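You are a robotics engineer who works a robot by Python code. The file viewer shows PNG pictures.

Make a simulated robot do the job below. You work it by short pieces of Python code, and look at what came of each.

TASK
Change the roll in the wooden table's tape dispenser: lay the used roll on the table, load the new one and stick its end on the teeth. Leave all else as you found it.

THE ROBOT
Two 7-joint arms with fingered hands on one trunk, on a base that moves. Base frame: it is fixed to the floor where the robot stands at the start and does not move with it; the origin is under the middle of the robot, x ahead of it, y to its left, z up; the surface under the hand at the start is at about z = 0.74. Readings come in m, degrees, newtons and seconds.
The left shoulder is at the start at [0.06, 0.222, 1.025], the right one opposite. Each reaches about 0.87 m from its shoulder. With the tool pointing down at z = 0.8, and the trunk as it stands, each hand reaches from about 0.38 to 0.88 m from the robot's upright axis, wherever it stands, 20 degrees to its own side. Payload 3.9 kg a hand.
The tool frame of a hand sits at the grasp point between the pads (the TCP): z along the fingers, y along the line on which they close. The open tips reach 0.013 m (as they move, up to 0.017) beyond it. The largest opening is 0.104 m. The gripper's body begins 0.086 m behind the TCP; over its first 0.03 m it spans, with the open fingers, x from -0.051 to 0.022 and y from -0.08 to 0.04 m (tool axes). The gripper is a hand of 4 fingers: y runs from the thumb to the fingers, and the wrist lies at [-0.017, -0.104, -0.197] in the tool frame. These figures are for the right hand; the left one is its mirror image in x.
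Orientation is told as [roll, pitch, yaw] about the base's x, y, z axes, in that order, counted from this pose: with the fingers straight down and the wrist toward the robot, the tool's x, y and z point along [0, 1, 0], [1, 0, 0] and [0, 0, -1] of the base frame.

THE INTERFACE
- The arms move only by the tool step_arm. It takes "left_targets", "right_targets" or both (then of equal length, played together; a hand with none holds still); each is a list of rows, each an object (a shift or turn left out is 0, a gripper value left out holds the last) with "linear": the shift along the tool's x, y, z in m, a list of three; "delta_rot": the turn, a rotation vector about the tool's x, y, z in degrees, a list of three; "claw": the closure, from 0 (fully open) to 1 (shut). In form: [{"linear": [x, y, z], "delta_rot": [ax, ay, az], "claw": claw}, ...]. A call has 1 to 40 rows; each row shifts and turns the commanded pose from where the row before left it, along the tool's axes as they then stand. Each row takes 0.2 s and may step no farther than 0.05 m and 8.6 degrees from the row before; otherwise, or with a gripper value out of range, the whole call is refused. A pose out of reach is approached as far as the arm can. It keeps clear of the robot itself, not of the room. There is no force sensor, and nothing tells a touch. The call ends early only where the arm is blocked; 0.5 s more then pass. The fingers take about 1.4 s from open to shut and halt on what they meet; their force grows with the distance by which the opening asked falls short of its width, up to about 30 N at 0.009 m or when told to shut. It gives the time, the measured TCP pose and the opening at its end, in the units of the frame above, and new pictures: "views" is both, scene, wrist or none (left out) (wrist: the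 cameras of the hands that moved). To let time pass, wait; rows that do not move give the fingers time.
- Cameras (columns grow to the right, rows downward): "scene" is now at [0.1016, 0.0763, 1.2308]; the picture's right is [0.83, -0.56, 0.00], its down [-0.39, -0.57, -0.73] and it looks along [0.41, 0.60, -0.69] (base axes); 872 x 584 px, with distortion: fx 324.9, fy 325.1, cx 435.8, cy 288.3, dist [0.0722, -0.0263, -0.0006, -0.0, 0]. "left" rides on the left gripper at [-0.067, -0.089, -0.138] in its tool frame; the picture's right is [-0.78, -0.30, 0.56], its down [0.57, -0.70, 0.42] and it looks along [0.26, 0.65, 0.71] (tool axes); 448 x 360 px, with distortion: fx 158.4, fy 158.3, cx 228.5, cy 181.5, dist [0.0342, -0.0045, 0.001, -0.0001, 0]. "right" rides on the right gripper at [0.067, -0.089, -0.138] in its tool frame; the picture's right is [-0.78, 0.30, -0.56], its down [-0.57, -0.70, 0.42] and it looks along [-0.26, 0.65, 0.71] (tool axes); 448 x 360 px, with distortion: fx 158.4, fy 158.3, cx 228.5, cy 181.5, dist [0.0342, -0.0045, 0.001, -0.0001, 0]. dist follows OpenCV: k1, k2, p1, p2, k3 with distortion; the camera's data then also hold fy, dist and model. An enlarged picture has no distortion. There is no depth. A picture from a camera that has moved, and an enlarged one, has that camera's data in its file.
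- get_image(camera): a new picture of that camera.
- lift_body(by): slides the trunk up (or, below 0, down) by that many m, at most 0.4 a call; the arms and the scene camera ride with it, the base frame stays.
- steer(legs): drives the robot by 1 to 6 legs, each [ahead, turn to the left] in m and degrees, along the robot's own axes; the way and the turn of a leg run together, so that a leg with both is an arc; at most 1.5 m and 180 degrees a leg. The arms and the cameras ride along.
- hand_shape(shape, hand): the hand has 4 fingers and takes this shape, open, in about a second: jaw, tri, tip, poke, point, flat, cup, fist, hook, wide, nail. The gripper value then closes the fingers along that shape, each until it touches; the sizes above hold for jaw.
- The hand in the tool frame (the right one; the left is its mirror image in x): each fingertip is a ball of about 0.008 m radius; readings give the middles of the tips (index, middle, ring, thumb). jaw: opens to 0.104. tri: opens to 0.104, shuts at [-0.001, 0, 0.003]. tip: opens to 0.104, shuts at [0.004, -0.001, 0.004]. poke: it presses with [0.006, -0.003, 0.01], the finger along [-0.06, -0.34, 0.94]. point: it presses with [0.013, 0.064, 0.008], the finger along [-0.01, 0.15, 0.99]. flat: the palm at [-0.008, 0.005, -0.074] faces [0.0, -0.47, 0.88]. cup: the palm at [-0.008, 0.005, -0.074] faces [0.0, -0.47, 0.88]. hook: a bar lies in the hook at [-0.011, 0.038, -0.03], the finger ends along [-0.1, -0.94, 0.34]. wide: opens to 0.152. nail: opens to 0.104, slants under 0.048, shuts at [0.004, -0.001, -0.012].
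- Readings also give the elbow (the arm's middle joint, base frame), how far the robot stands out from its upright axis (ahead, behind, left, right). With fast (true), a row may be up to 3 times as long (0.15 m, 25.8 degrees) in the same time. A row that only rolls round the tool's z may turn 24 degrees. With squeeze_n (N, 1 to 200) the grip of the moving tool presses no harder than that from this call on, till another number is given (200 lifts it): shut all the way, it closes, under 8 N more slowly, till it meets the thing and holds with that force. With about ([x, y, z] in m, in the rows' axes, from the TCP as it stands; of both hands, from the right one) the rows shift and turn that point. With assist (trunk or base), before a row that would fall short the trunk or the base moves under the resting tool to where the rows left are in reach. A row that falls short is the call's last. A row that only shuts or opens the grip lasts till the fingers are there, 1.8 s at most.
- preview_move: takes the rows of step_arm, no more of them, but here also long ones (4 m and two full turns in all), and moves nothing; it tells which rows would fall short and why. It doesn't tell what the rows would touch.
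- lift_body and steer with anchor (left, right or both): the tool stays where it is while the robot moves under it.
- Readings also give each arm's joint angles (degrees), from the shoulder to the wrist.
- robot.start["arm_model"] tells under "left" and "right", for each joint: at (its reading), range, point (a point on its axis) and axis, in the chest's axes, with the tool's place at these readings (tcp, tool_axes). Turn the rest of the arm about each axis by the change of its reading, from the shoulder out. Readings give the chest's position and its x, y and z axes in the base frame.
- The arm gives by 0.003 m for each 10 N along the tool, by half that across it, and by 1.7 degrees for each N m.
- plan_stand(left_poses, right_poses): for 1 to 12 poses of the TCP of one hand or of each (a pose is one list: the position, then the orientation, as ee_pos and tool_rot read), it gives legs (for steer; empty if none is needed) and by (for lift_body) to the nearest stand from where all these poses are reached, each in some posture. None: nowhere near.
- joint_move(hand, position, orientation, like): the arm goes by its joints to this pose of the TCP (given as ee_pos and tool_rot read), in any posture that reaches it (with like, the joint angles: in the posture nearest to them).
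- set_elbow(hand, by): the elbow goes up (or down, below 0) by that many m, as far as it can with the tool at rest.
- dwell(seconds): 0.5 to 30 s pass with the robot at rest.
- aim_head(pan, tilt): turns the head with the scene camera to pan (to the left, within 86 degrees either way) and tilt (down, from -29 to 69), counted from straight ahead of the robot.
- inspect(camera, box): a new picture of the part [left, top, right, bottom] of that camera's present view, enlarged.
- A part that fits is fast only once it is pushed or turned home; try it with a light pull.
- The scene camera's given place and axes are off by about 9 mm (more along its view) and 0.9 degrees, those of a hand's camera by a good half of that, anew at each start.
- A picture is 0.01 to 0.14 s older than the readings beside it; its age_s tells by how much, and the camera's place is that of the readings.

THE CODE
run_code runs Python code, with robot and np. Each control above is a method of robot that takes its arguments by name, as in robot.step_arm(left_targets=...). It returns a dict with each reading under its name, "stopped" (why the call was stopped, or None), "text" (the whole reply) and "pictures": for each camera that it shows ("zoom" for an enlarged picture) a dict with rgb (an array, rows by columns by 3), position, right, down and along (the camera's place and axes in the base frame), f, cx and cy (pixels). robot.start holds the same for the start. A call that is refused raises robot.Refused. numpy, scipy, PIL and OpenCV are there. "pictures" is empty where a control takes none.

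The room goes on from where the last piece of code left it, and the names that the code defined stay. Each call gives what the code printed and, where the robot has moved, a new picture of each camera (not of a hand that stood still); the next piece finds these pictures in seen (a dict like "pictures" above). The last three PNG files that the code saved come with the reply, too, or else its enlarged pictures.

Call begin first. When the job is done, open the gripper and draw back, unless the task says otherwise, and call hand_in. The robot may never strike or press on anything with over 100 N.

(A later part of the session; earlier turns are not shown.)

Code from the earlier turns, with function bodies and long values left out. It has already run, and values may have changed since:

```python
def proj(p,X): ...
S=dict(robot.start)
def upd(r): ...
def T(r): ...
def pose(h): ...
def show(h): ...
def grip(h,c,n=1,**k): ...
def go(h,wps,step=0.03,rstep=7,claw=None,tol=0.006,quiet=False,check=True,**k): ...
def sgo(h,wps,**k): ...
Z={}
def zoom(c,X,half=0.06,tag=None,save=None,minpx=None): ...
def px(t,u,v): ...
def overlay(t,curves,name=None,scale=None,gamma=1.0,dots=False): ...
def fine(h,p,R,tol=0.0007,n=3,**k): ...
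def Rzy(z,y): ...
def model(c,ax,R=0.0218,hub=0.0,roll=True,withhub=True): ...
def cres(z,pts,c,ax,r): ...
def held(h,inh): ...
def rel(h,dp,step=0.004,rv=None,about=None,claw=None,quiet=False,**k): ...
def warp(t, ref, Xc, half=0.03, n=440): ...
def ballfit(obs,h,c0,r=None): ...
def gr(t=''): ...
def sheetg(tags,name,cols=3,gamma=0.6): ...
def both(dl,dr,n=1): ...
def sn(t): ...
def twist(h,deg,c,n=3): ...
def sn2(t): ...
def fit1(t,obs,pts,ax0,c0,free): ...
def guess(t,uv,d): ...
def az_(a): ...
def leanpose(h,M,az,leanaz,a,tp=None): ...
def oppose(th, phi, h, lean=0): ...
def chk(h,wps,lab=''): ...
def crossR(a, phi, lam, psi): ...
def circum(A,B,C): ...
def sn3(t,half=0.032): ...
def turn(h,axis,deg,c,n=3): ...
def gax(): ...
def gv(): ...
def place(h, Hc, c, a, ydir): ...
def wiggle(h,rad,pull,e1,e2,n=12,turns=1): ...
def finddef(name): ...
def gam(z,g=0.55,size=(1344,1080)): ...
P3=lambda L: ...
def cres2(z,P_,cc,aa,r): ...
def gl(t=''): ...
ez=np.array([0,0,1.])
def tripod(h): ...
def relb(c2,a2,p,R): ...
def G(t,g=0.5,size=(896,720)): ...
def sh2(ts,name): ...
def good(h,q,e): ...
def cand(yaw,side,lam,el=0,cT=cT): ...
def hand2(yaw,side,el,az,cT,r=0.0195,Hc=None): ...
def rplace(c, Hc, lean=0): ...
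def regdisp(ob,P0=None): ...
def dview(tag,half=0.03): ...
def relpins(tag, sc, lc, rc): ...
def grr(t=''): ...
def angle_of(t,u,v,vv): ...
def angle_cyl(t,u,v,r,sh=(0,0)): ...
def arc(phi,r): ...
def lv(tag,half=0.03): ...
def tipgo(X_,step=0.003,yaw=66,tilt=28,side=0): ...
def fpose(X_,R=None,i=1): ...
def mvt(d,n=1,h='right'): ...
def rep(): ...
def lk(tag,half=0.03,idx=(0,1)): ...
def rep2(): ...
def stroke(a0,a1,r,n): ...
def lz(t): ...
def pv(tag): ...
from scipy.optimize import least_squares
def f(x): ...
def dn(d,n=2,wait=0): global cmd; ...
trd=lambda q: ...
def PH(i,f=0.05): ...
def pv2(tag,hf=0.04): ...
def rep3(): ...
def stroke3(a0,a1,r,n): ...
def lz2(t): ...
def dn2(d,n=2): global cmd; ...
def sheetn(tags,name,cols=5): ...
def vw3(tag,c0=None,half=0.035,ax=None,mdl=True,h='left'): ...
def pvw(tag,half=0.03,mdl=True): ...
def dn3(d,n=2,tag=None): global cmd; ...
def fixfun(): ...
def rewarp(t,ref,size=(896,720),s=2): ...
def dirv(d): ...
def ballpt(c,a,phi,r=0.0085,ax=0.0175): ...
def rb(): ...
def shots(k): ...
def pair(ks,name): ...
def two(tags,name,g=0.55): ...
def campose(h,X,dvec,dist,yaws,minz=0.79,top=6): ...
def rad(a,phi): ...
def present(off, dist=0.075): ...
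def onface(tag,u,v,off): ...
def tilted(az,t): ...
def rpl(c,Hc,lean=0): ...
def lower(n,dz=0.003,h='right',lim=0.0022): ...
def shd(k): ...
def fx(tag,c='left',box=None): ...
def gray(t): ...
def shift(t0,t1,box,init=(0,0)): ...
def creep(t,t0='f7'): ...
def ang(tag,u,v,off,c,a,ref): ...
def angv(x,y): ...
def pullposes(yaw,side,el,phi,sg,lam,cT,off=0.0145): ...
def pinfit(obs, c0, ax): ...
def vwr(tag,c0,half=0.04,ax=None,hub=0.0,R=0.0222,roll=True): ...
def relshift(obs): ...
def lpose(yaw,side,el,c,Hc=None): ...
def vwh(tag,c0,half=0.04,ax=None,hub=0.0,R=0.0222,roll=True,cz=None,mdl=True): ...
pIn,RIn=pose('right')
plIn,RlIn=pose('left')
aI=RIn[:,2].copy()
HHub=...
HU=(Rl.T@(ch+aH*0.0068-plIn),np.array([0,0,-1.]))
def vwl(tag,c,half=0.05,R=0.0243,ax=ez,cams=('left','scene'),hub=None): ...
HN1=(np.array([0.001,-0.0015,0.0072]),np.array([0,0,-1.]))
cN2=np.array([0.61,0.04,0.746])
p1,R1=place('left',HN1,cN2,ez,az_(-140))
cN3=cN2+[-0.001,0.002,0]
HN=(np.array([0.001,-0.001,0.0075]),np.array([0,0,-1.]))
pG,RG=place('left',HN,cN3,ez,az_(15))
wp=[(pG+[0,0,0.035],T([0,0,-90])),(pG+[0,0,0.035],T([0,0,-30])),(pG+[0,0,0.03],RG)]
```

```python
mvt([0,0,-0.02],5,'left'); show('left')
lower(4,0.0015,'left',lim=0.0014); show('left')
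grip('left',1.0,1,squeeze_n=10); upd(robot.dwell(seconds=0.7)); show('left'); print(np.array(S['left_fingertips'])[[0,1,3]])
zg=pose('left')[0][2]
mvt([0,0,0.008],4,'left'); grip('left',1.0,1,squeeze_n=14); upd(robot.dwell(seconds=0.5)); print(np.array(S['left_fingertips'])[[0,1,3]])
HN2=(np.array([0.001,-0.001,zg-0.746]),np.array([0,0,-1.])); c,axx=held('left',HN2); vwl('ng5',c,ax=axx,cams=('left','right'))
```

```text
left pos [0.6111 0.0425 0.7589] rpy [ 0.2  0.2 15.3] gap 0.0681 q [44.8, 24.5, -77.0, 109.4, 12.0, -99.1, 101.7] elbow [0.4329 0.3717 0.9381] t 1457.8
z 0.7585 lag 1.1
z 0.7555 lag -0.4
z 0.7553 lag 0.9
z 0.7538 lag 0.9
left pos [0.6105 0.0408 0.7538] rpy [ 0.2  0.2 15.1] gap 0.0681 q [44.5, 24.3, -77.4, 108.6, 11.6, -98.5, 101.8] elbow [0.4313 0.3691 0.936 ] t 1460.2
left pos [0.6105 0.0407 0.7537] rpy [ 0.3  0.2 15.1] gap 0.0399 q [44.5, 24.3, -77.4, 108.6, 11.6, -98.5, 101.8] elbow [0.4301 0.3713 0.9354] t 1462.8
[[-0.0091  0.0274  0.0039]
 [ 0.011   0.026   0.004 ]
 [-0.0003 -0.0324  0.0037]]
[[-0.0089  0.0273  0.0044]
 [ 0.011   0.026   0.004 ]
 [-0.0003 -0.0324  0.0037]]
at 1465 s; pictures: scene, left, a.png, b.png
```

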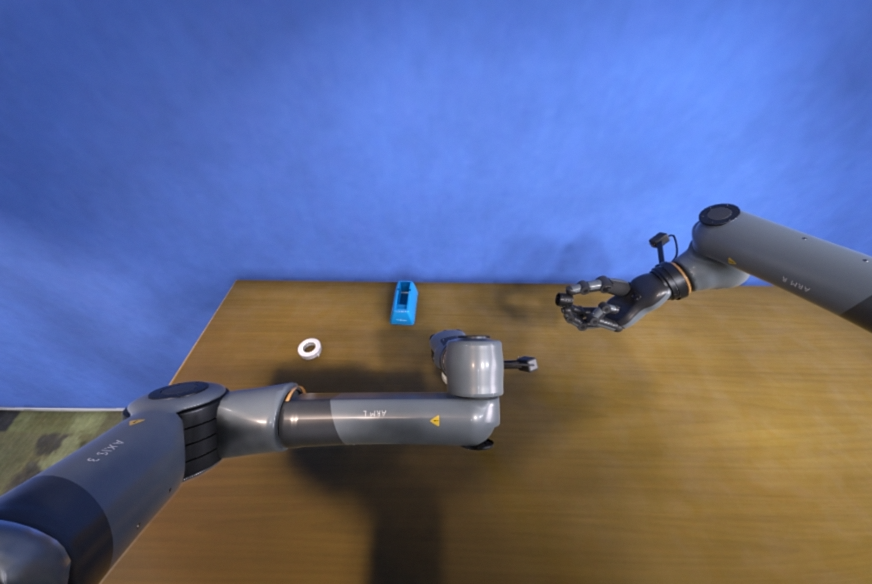

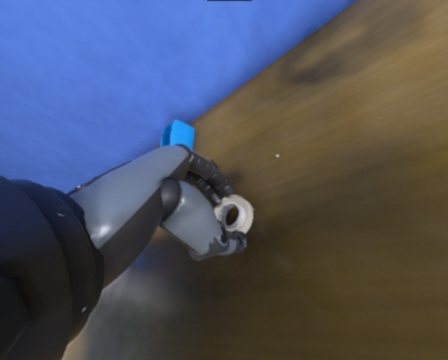

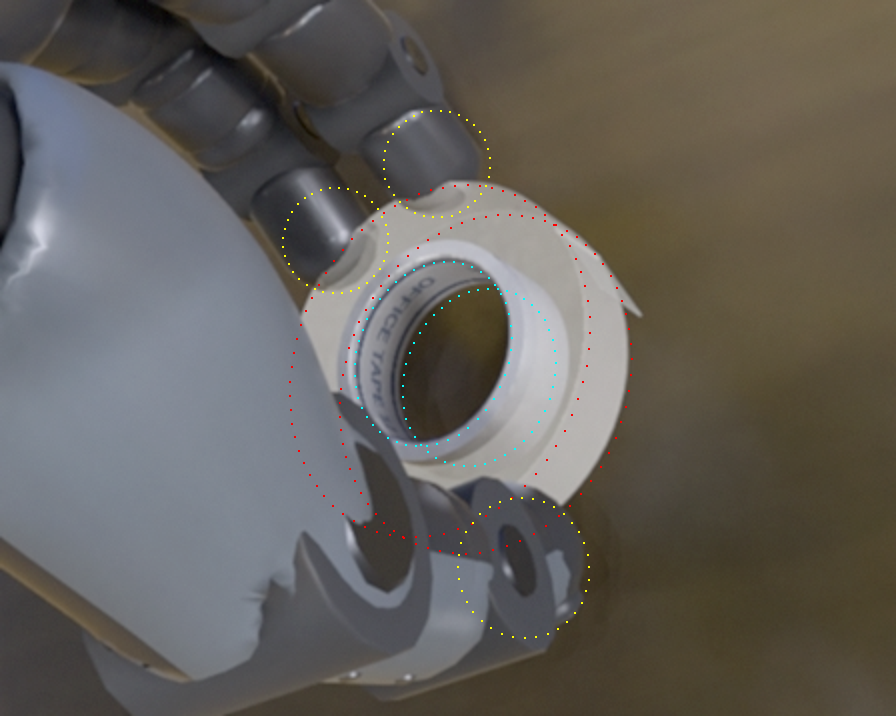

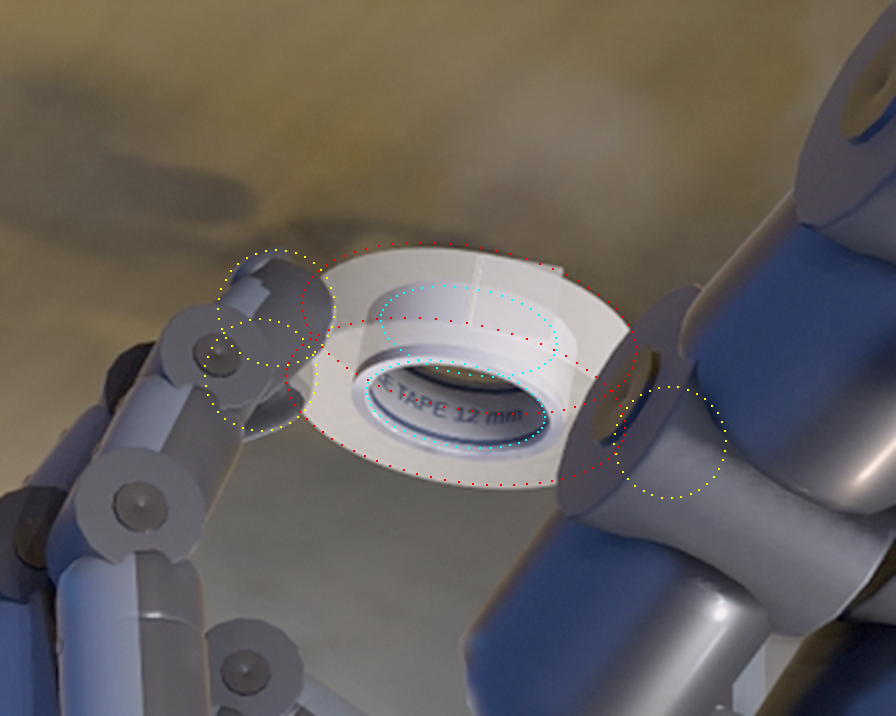

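```python
pLI=plIn+RlIn@(HU[0]-HN2[0])
wp=[(np.array([0.63,0.045,0.80]),T([0,0,10])),(np.array([0.66,0.05,0.85]),T([-40,15,5])),(pLI,RlIn)]
chk('left',wp); sgo('left',wp,step=0.015,rstep=4); fine('left',pLI,RlIn); print(np.array(S['left_fingertips'])[[0,1,3]])
go('right',[(pIn-aI*0.035,RIn)],step=0.015); fine('right',pIn-aI*0.03,RIn)
def vin(tag,half=0.035):
    c,axx=held('left',HN2); hc,hax=held('right',HHub)
    for cn,nm in (('right','a.png'),('left','b.png'),('scene','c.png')):
        z=zoom(cn,(c+hc)/2,half,tag+cn[0],minpx=15); overlay(z,model(c,axx,0.0243,withhub=False)+model(hc,hax,roll=False),nm,gamma=0.55)
vin('in1',0.04)
```

```text
left [ 15.  36. -37. 116.  51. -31.  88.] err 0.0 elb [0.31 0.45 0.89] maxflex 120.0 min|q6| 31.0
left pos [0.682  0.0484 0.8802] rpy [-81.8  19.5  -0.3] gap 0.0401 q [15.3, 36.6, -37.8, 116.0, 51.0, -29.8, 88.9] elbow [0.3077 0.4592 0.8984] t 1470.4
left pos [0.6822 0.0477 0.8806] rpy [-81.8  19.5  -0.1] gap 0.0401 q [15.1, 36.5, -37.7, 116.1, 50.7, -29.9, 89.0] elbow [0.3071 0.4563 0.8959] t 1471.6
[[-0.0089  0.0273  0.0044]
 [ 0.011   0.026   0.004 ]
 [-0.0003 -0.0324  0.0037]]
right pos [ 0.6828 -0.0131  0.874 ] rpy [-107.6   73.9  160.9] gap 0.0165 q [51.2, 67.8, -60.7, 96.1, 140.4, -59.1, 113.8] elbow [ 0.3978 -0.3736  1.0862] t 1474.0
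right pos [ 0.6828 -0.0075  0.8771] rpy [-107.6   74.   160.8] gap 0.0164 q [51.5, 67.6, -60.8, 96.3, 140.1, -58.8, 114.3] elbow [ 0.3956 -0.3672  1.0853] t 1475.7
at 1476 s; pictures: scene, right, left, a.png, b.png, c.png
```

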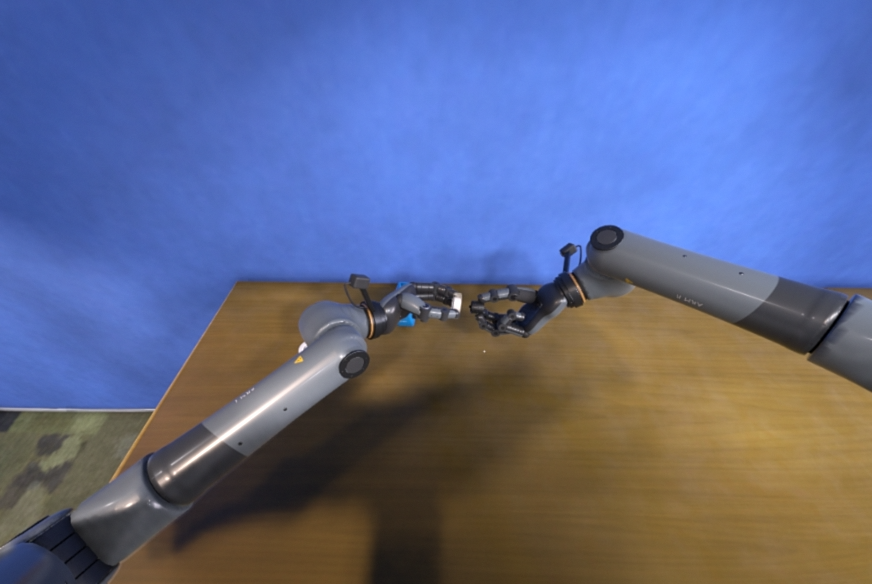

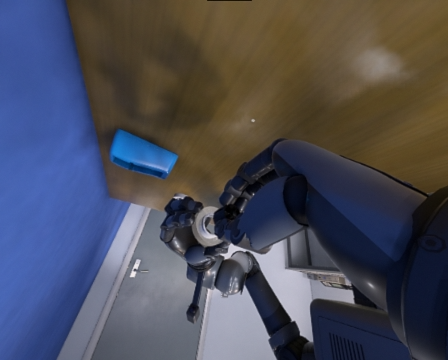

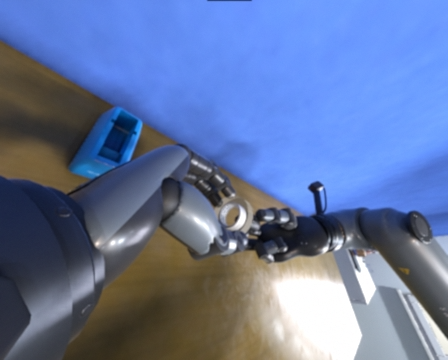

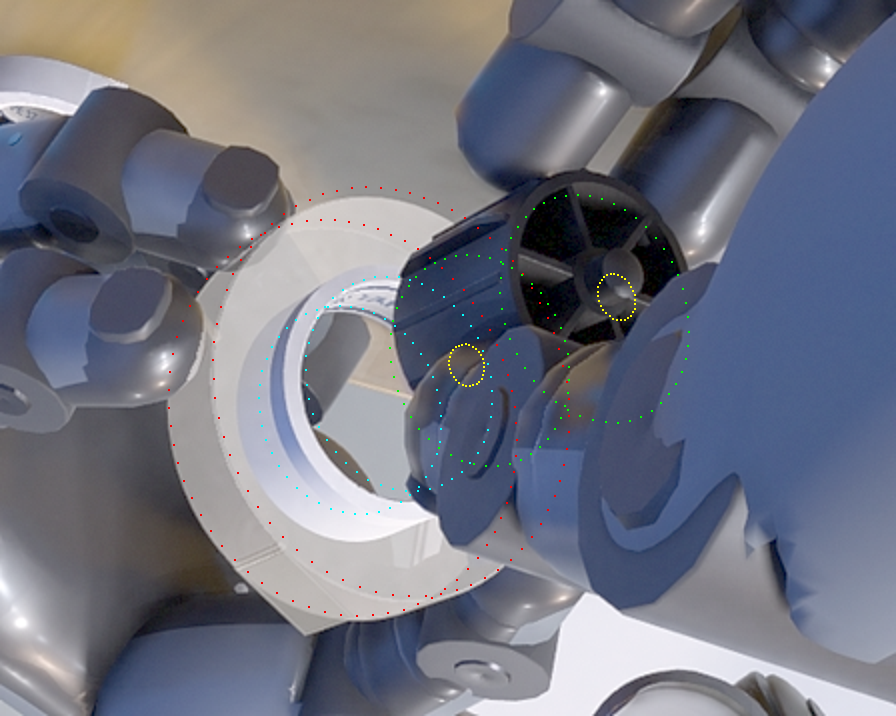

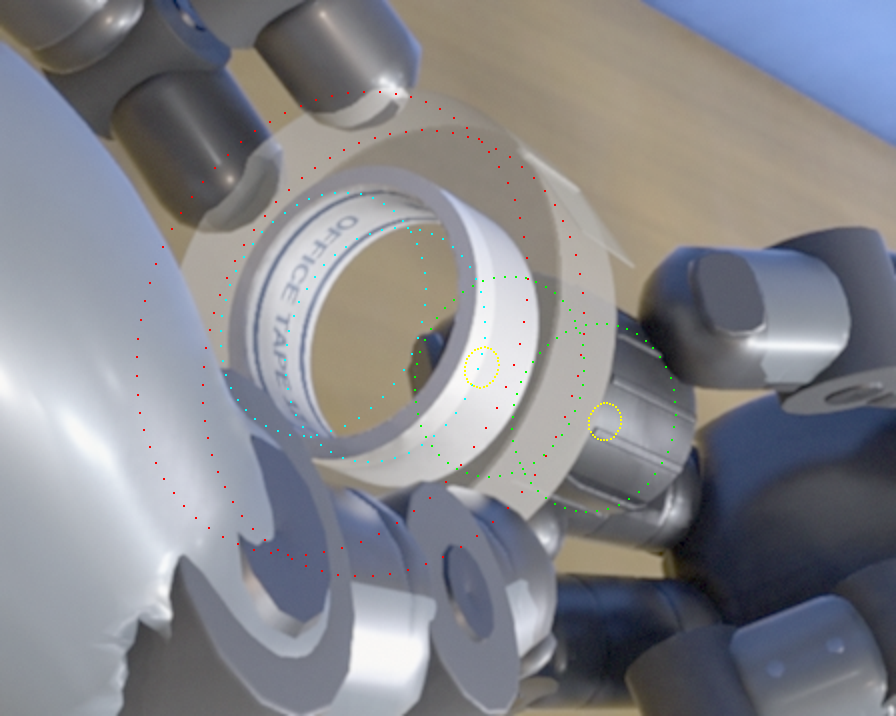

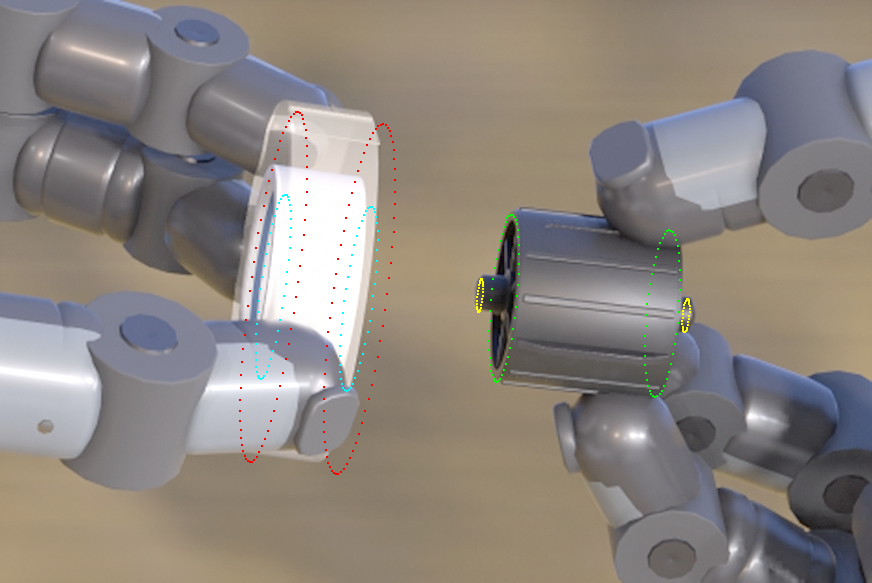

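```python
c,axx=held('left',HN2); hc,hax=held('right',HHub)
s2=relshift([('in1r',c,-3,34,1),('in1l',c,18,3,1),('in1s',c,-15,-12,1)])
d=c+s2-hc; lat=d-hax*(d@hax); print('along',d@hax,'lateral mm',lat*1e3,'axes',axx,hax,angv(axx,hax))
mvt(lat+hax*(d@hax-0.006-0.011-0.006),5); show('right')
vin('in2',0.03)
```

```text
shift mm [-1.4  2.1  3.8] res [ 0.   0.3 -0.3 -0.2  0.3  0.2]
along 0.039228919404970426 lateral mm [-2.1176 -0.0549  1.6465] axes [0.0493 0.9897 0.1344] [0.039  0.9958 0.0833] 3.00801166143961
right pos [0.6806 0.0073 0.8809] rpy [-107.6   74.   160.8] gap 0.0164 q [52.3, 66.8, -61.2, 98.0, 139.1, -57.0, 116.5] elbow [ 0.4    -0.367   1.0836] t 1477.0
at 1477 s; pictures: scene, right, a.png, b.png, c.png
```

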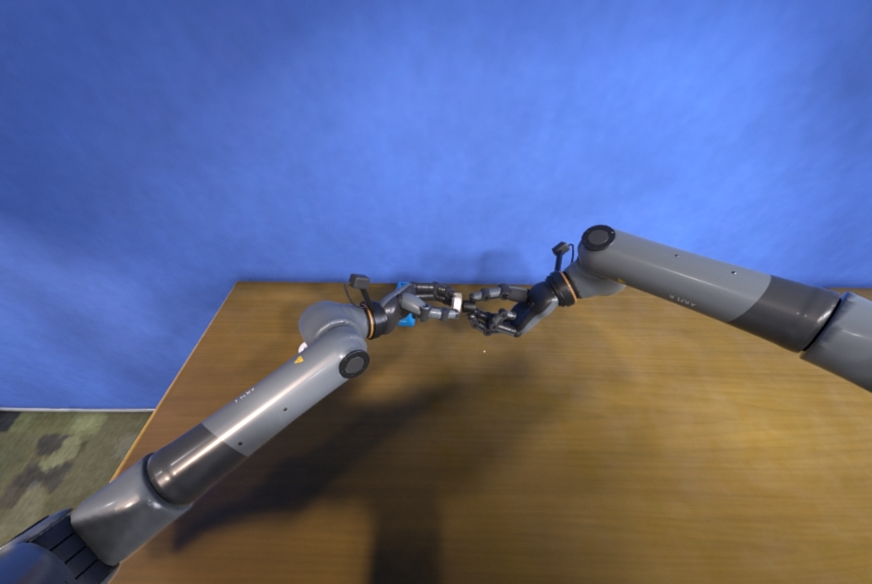

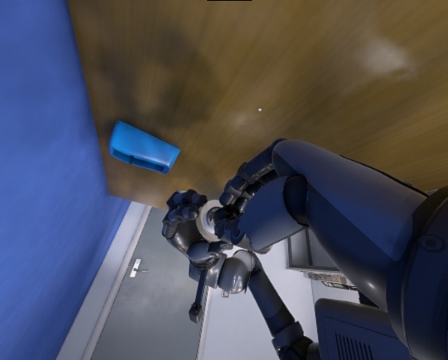

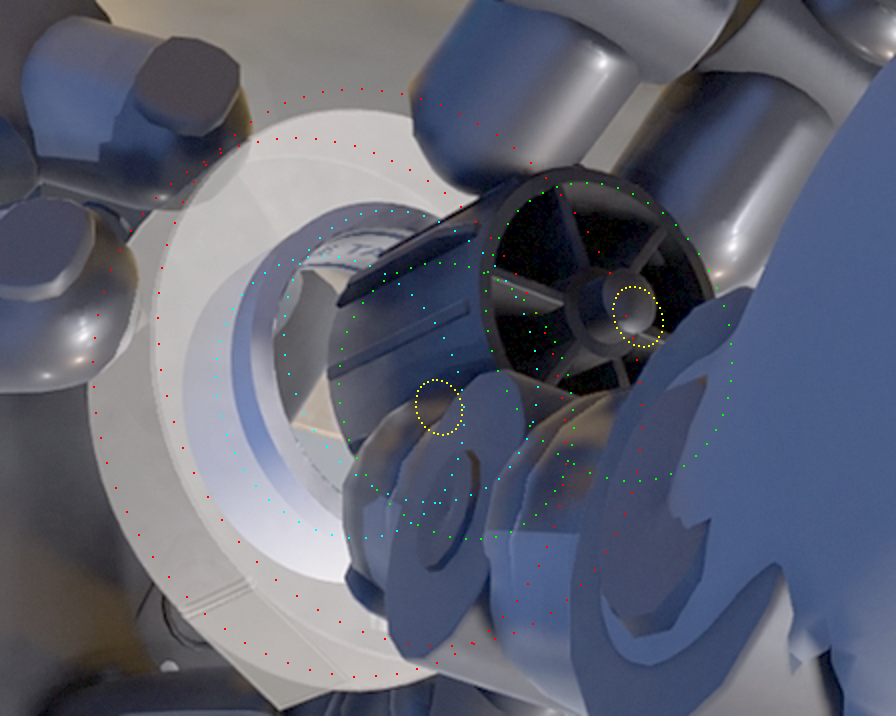

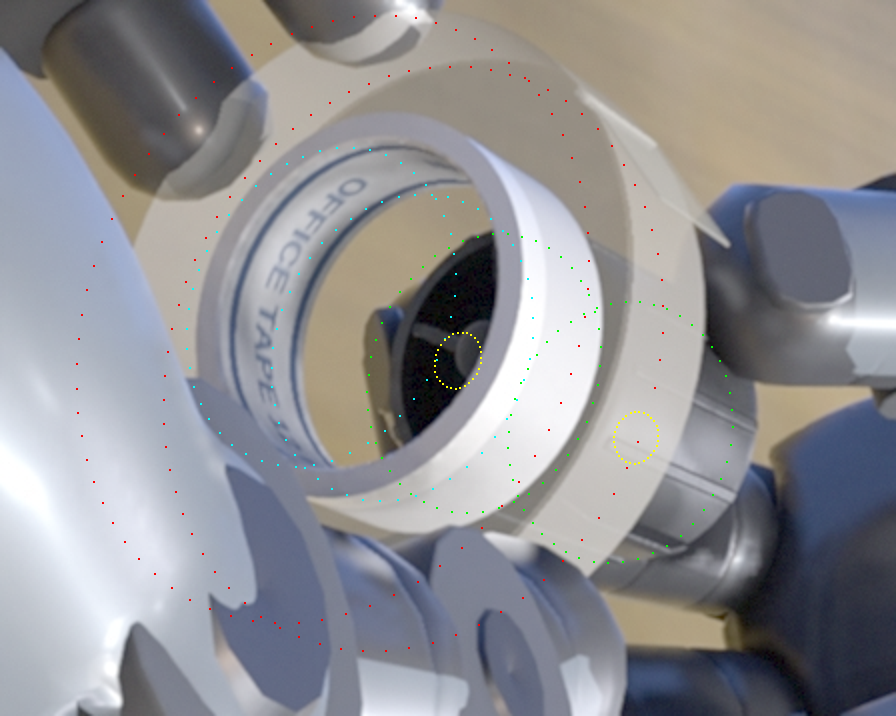

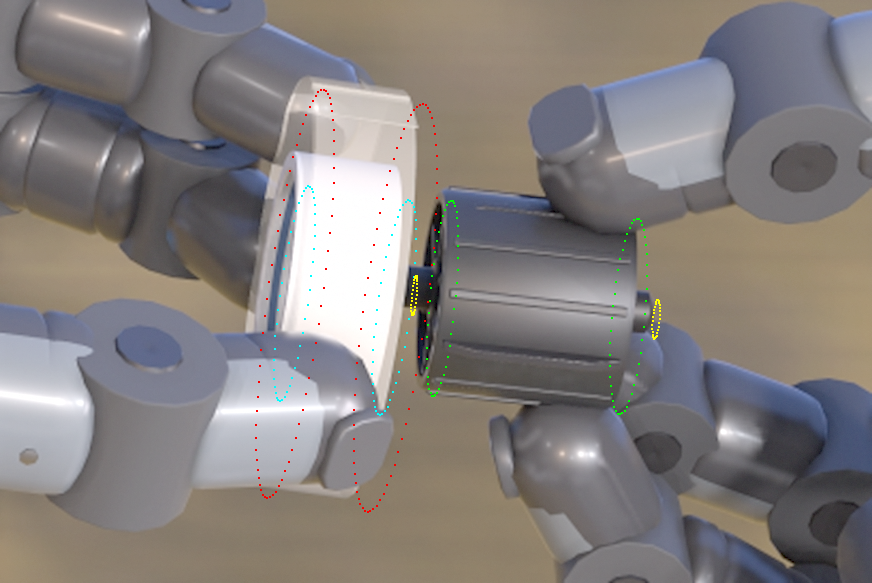

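```python
c,axx=held('left',HN2); hc,hax=held('right',HHub)
s2=relshift([('in2r',c,8,32,1),('in2l',c,24,-2,1),('in2s',c,-11,-6,1)])
d=c+s2-hc; lat=d-hax*(d@hax); print('along',d@hax,'lateral mm',lat*1e3)
def jointfit(obs,pts,c,axx,hc,hax):
    # obs: (tag,'r'|'h',offset,radius,points); pts: (tag,'r'|'h',offset,(u,v))
    tags=sorted({o[0] for o in obs}|{o[0] for o in pts}); e1=np.cross(hax,ez); e1/=np.linalg.norm(e1); e2=np.cross(hax,e1)
    def up(x):
        nr=lambda v:v/np.linalg.norm(v)
        return {'r':(c+x[:3]*1e-3,nr(axx+0.02*(x[3]*e1+x[4]*e2))),'h':(hc+x[5:8]*1e-3,nr(hax+0.02*(x[8]*e1+x[9]*e2)))},{t:x[10+3*i:13+3*i]*1e-3 for i,t in enumerate(tags)}
    def f(x):
        B,sh=up(x); r=[]
        for t,k,o,rad_,P_ in obs: r+=[v/1.5 for v in cres(Z[t],P_,B[k][0]+sh[t]+o*B[k][1],B[k][1],rad_)]
        for t,k,o,uv in pts:
            z,u,v=px(t,*uv); r+=list((proj(z,B[k][0]+sh[t]+o*B[k][1])[0]-[u,v])/0.8)
        for t in tags: r+=list(sh[t]/0.002)
        return np.r_[r,x[:3]/10,x[5:8]/10,x[3:5]/3,x[8:10]/3]
    s=least_squares(f,np.zeros(10+3*len(tags)),loss='soft_l1',f_scale=2,max_nfev=30); B,sh=up(s.x)
    (rc,ra),(hc_,ha)=B['r'],B['h']; face=rc-ra*0.006; end=hc_+ha*0.011; d=face-end; lat=d-ra*(d@ra)
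    print('rms',np.sqrt(np.mean(s.fun**2)).round(2),'gap mm',(d@ra*1e3).round(1),'lateral mm',(lat*1e3).round(2),'roll ax',ra,'hub ax',ha,'angle',round(angv(ra,ha),1))
    return B,sh,lat
obs=[('in2l','r',0.006,0.0128,[(363,140),(430,143),(495,240),(493,300),(470,370),(420,430),(360,462),(222,350),(245,240),(300,170)]),
('in2l','r',-0.006,0.0128,[(468,184),(420,190),(370,215),(330,260),(305,330),(308,400),(330,460)]),
('in2l','h',0.011,0.0114,[(490,233),(450,255),(415,295),(395,350),(395,400)]),
('in2l','h',-0.011,0.0114,[(756,420),(738,485),(690,540)]),
('in2r','r',-0.006,0.0128,[(375,227),(330,243),(295,280),(275,340),(283,410),(310,465),(340,495)]),
('in2r','r',-0.006,0.0243,[(360,109),(260,135),(180,220),(152,330),(175,460),(245,580)]),
('in2r','h',0.011,0.0114,[(336,315),(329,350),(331,400),(345,440)]),
('in2r','h',-0.011,0.0114,[(520,180),(580,167),(650,195),(700,260),(482,260),(485,310),(505,365)]),
('in2s','r',-0.006,0.0243,[(405,91),(416,170),(409,270),(392,390),(352,496)]),
('in2s','r',0.006,0.0243,[(305,78),(280,130),(262,220),(248,320)]),
('in2s','h',0.011,0.0114,[(445,190),(428,394),(425,250),(418,340)])]
pts=[('in2r','h',-0.0146,(634,305)),('in2s','h',0.0146,(409,287)),('in2s','h',-0.0146,(648,312))]
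B,sh,lat2=jointfit(obs,pts,c,axx,hc,hax)
for cn,nm in (('r','a.png'),('l','b.png'),('s','c.png')):
    t='in2'+cn; overlay(t,model(B['r'][0]+sh[t],B['r'][1],0.0243,withhub=False)+model(B['h'][0]+sh[t],B['h'][1],roll=False),nm,gamma=0.55)
```

```text
shift mm [-1.2  1.   2.7] res [-0.5  0.3 -0.5  0.5  0.5 -0.2]
along 0.02316740036921914 lateral mm [ 0.8488  0.1205 -1.8373]
rms 1.77 gap mm 6.6 lateral mm [ 0.35  0.34 -2.72] roll ax [0.0524 0.99   0.1311] hub ax [0.0568 0.9941 0.0929] angle 2.2
at 1477 s; pictures: a.png, b.png, c.png
```

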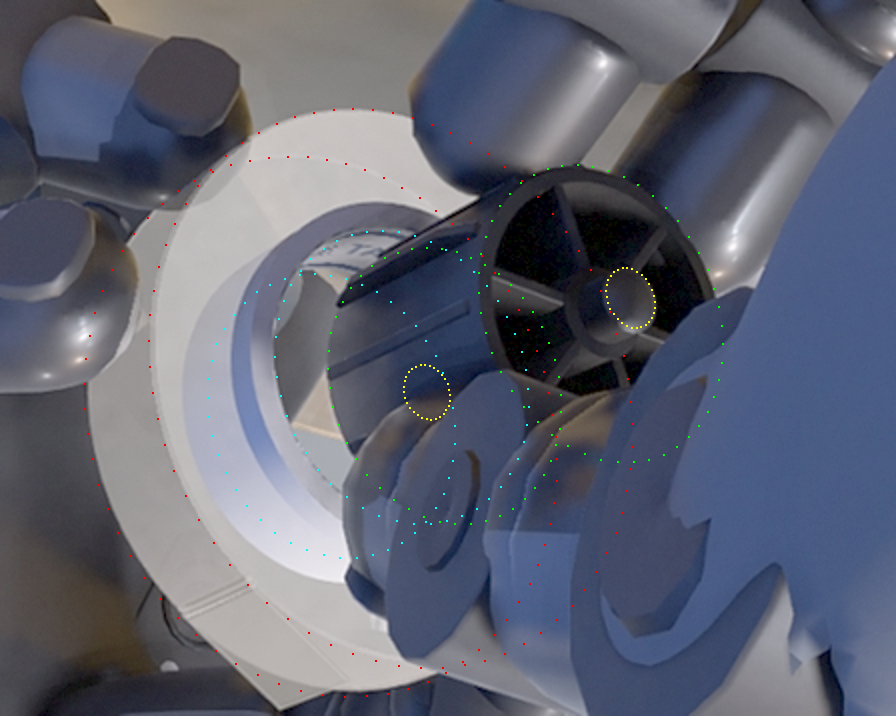

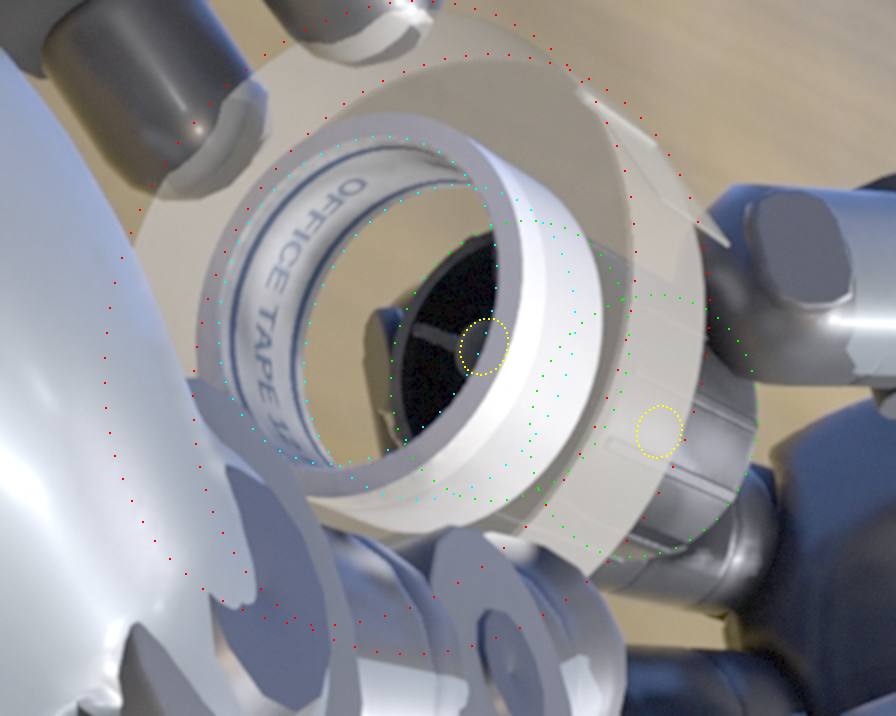

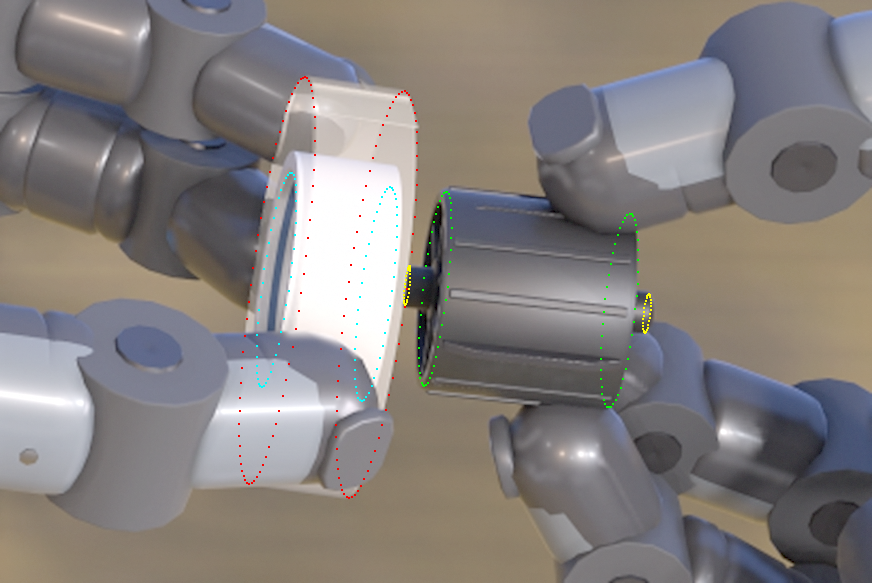

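```python
ra=B['r'][1]; ha=B['h'][1]; rv=np.degrees(np.cross(ha,ra)); end=hc+hax*0.011
rel('right',np.array([0.0005,0.0003,-0.0023]),step=0.001,rv=rv*0.9,about=end)
mvt(ra*0.005,4); show('right'); pl0,Rl0=pose('left')
vin('in3',0.03)
for cn,nm in (('r','a.png'),('l','b.png'),('s','c.png')): overlay('in3'+cn,[],nm,gamma=0.5)
```

```text
right pos [0.6817 0.0064 0.8765] rpy [-114.    73.6  155.2] gap 0.0164 q [50.9, 65.7, -60.2, 96.3, 140.2, -57.8, 113.8] elbow [ 0.3966 -0.3643  1.0766] t 1478.1
right pos [0.6829 0.0128 0.8773] rpy [-114.3   73.6  154.9] gap 0.0164 q [51.1, 65.3, -60.4, 96.5, 139.9, -57.3, 114.3] elbow [ 0.4016 -0.3664  1.0766] t 1479.2
at 1479 s; pictures: scene, right, a.png, b.png, c.png
```

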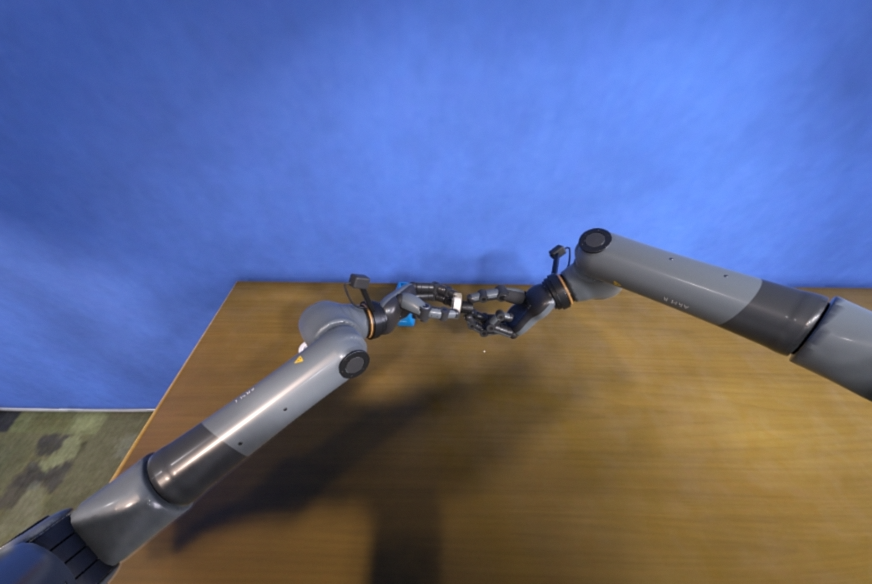

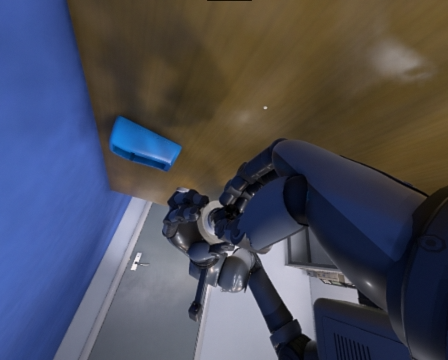

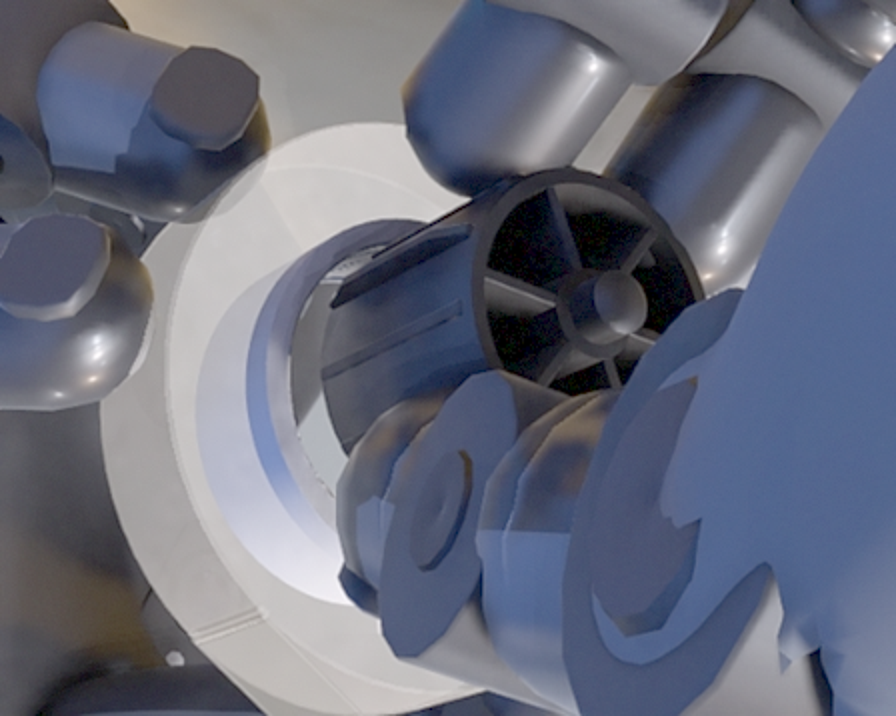

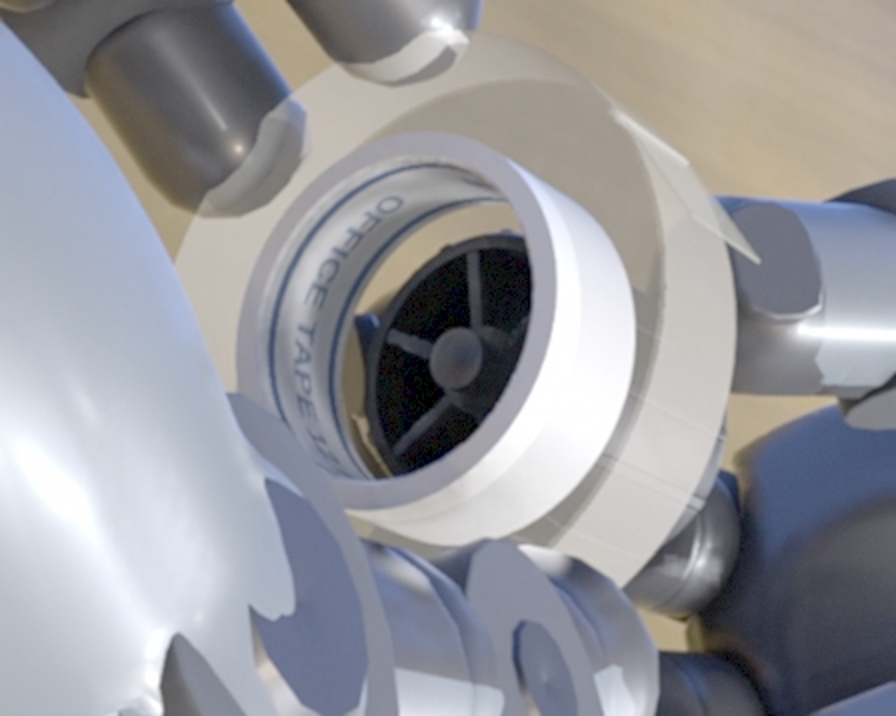

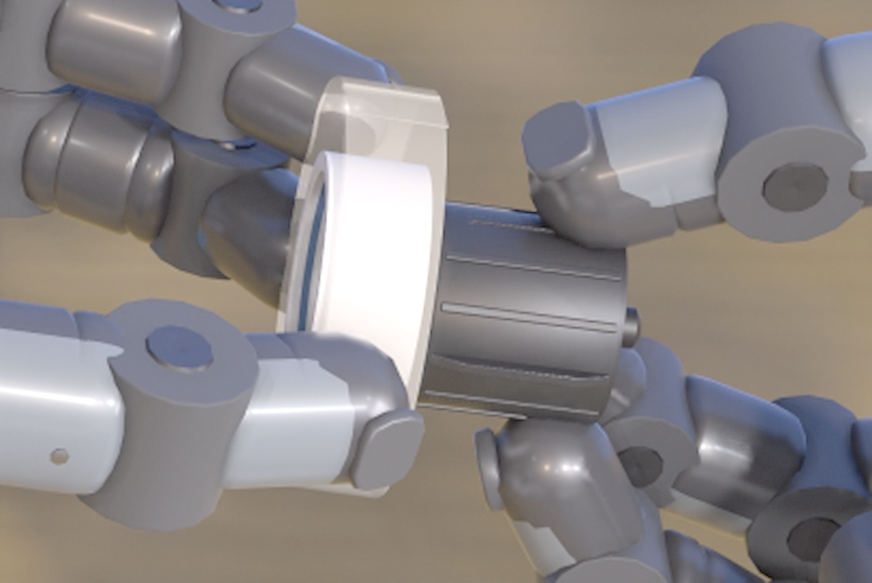

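```python
c,axx=held('left',HN2); hc,hax=held('right',HHub)
obs=[('in3l','r',0.006,0.0128,[(420,156),(480,172),(525,235),(532,300),(510,380),(460,445),(400,477),(345,477),(258,370),(275,275),(335,190)]),
('in3l','r',-0.006,0.0128,[(500,199),(450,207),(400,240),(360,295),(343,360),(348,430),(370,474)]),
('in3l','h',0.011,0.0114,[(520,236),(480,238),(430,262),(390,305),(368,370),(372,430),(392,474)]),
('in3r','r',-0.006,0.0128,[(380,246),(340,262),(308,300),(292,360),(300,430),(330,490)]),
('in3r','r',-0.006,0.0243,[(375,122),(270,152),(195,240),(170,360),(190,490),(262,610),(370,700)]),
('in3r','h',0.011,0.0114,[(331,315),(325,355),(327,400),(340,440)]),
('in3r','h',-0.011,0.0114,[(510,180),(570,168),(640,197),(690,262),(474,260),(476,310),(496,365)]),
('in3s','r',-0.006,0.0243,[(437,90),(447,170),(440,270),(423,390),(385,496)]),
('in3s','r',0.006,0.0243,[(335,77),(311,130),(293,220),(279,320)]),
('in3s','h',-0.011,0.0114,[(626,260),(622,330),(608,400)])]
pts=[('in3r','h',-0.0146,(622,305)),('in3l','h',0.0146,(456,358)),('in3s','h',-0.0146,(637,328))]
B,sh,lat2=jointfit(obs,pts,c,axx,hc,hax)
for cn,nm in (('r','a.png'),('l','b.png'),('s','c.png')):
    t='in3'+cn; overlay(t,model(B['r'][0]+sh[t],B['r'][1],0.0243,withhub=False)+model(B['h'][0]+sh[t],B['h'][1],roll=False),nm,gamma=0.55)
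```

```text
rms 1.88 gap mm 2.2 lateral mm [ 0.4  -0.09  0.56] roll ax [0.0511 0.9903 0.1295] hub ax [0.0504 0.9917 0.1184] angle 0.6
at 1479 s; pictures: a.png, b.png, c.png
```

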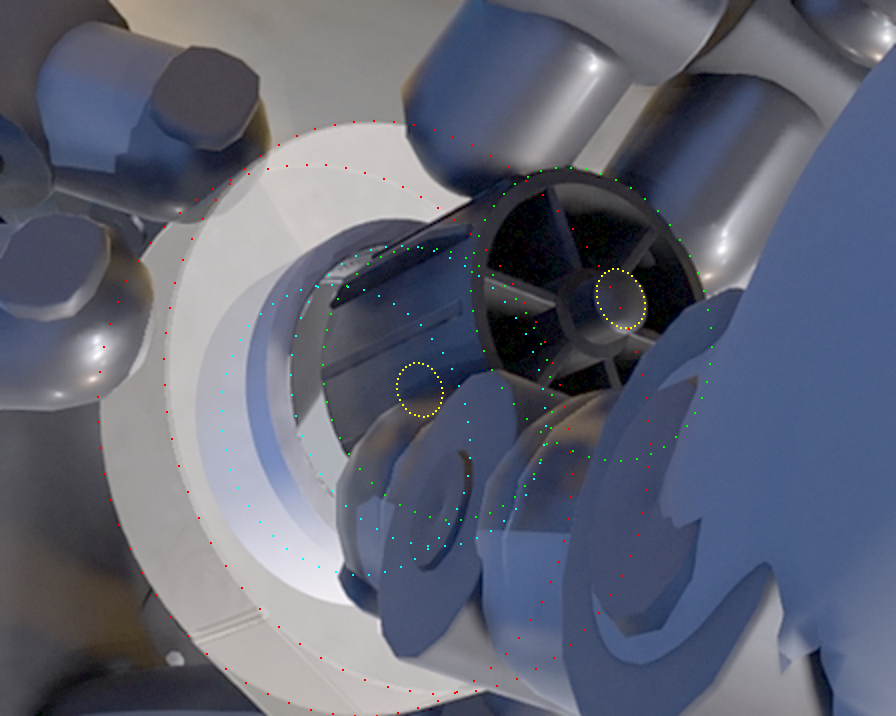

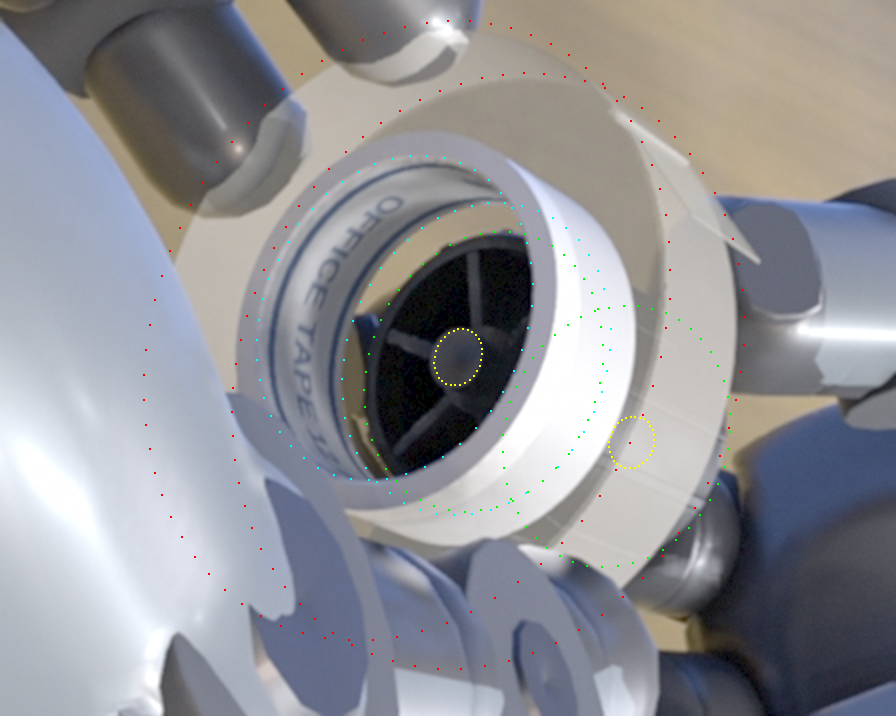

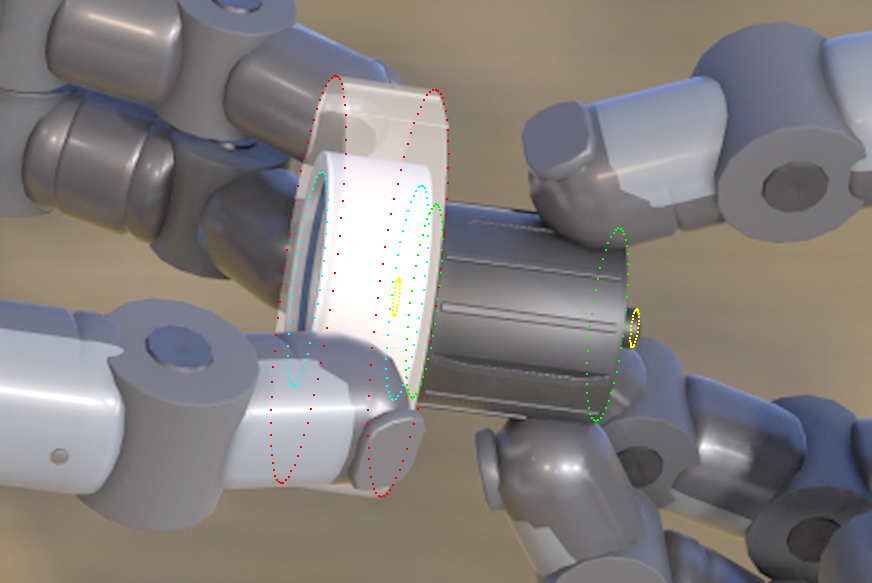

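```python
ra=B['r'][1]
mvt([0.0005,0,0.0007],1); tg=[]; cz=B['r'][0]
for i in range(4):
    mvt(ra*0.0018,3); print(i,'L',(Rl0.T@(pose('left')[0]-pl0)*1e3).round(1),np.array(S['right_fingertips'])[[0,1,3]].tolist())
    zoom('scene',cz-ra*0.005,0.03,'is%d'%i,minpx=15); zoom('left',cz,0.03,'il%d'%i,minpx=15)
two(['is%d'%i for i in range(4)],'a.png',0.6); two(['il%d'%i for i in range(4)],'b.png',0.5)
```

```text
0 L [0. 0. 0.] [[0.0082, 0.0157, 0.0041], [-0.0105, 0.0184, 0.0032], [-0.0003, -0.0174, 0.0028]]
1 L [-0.1 -0.  -0. ] [[0.0082, 0.0157, 0.0041], [-0.0105, 0.0184, 0.0032], [-0.0003, -0.0174, 0.0028]]
2 L [-0.1 -0.1 -0. ] [[0.0082, 0.0157, 0.0041], [-0.0105, 0.0184, 0.0032], [-0.0003, -0.0174, 0.0028]]
3 L [-0.1 -0.  -0.4] [[0.0082, 0.0157, 0.0041], [-0.0105, 0.0184, 0.0032], [-0.0003, -0.0174, 0.0028]]
at 1483 s; pictures: scene, right, a.png, b.png
```

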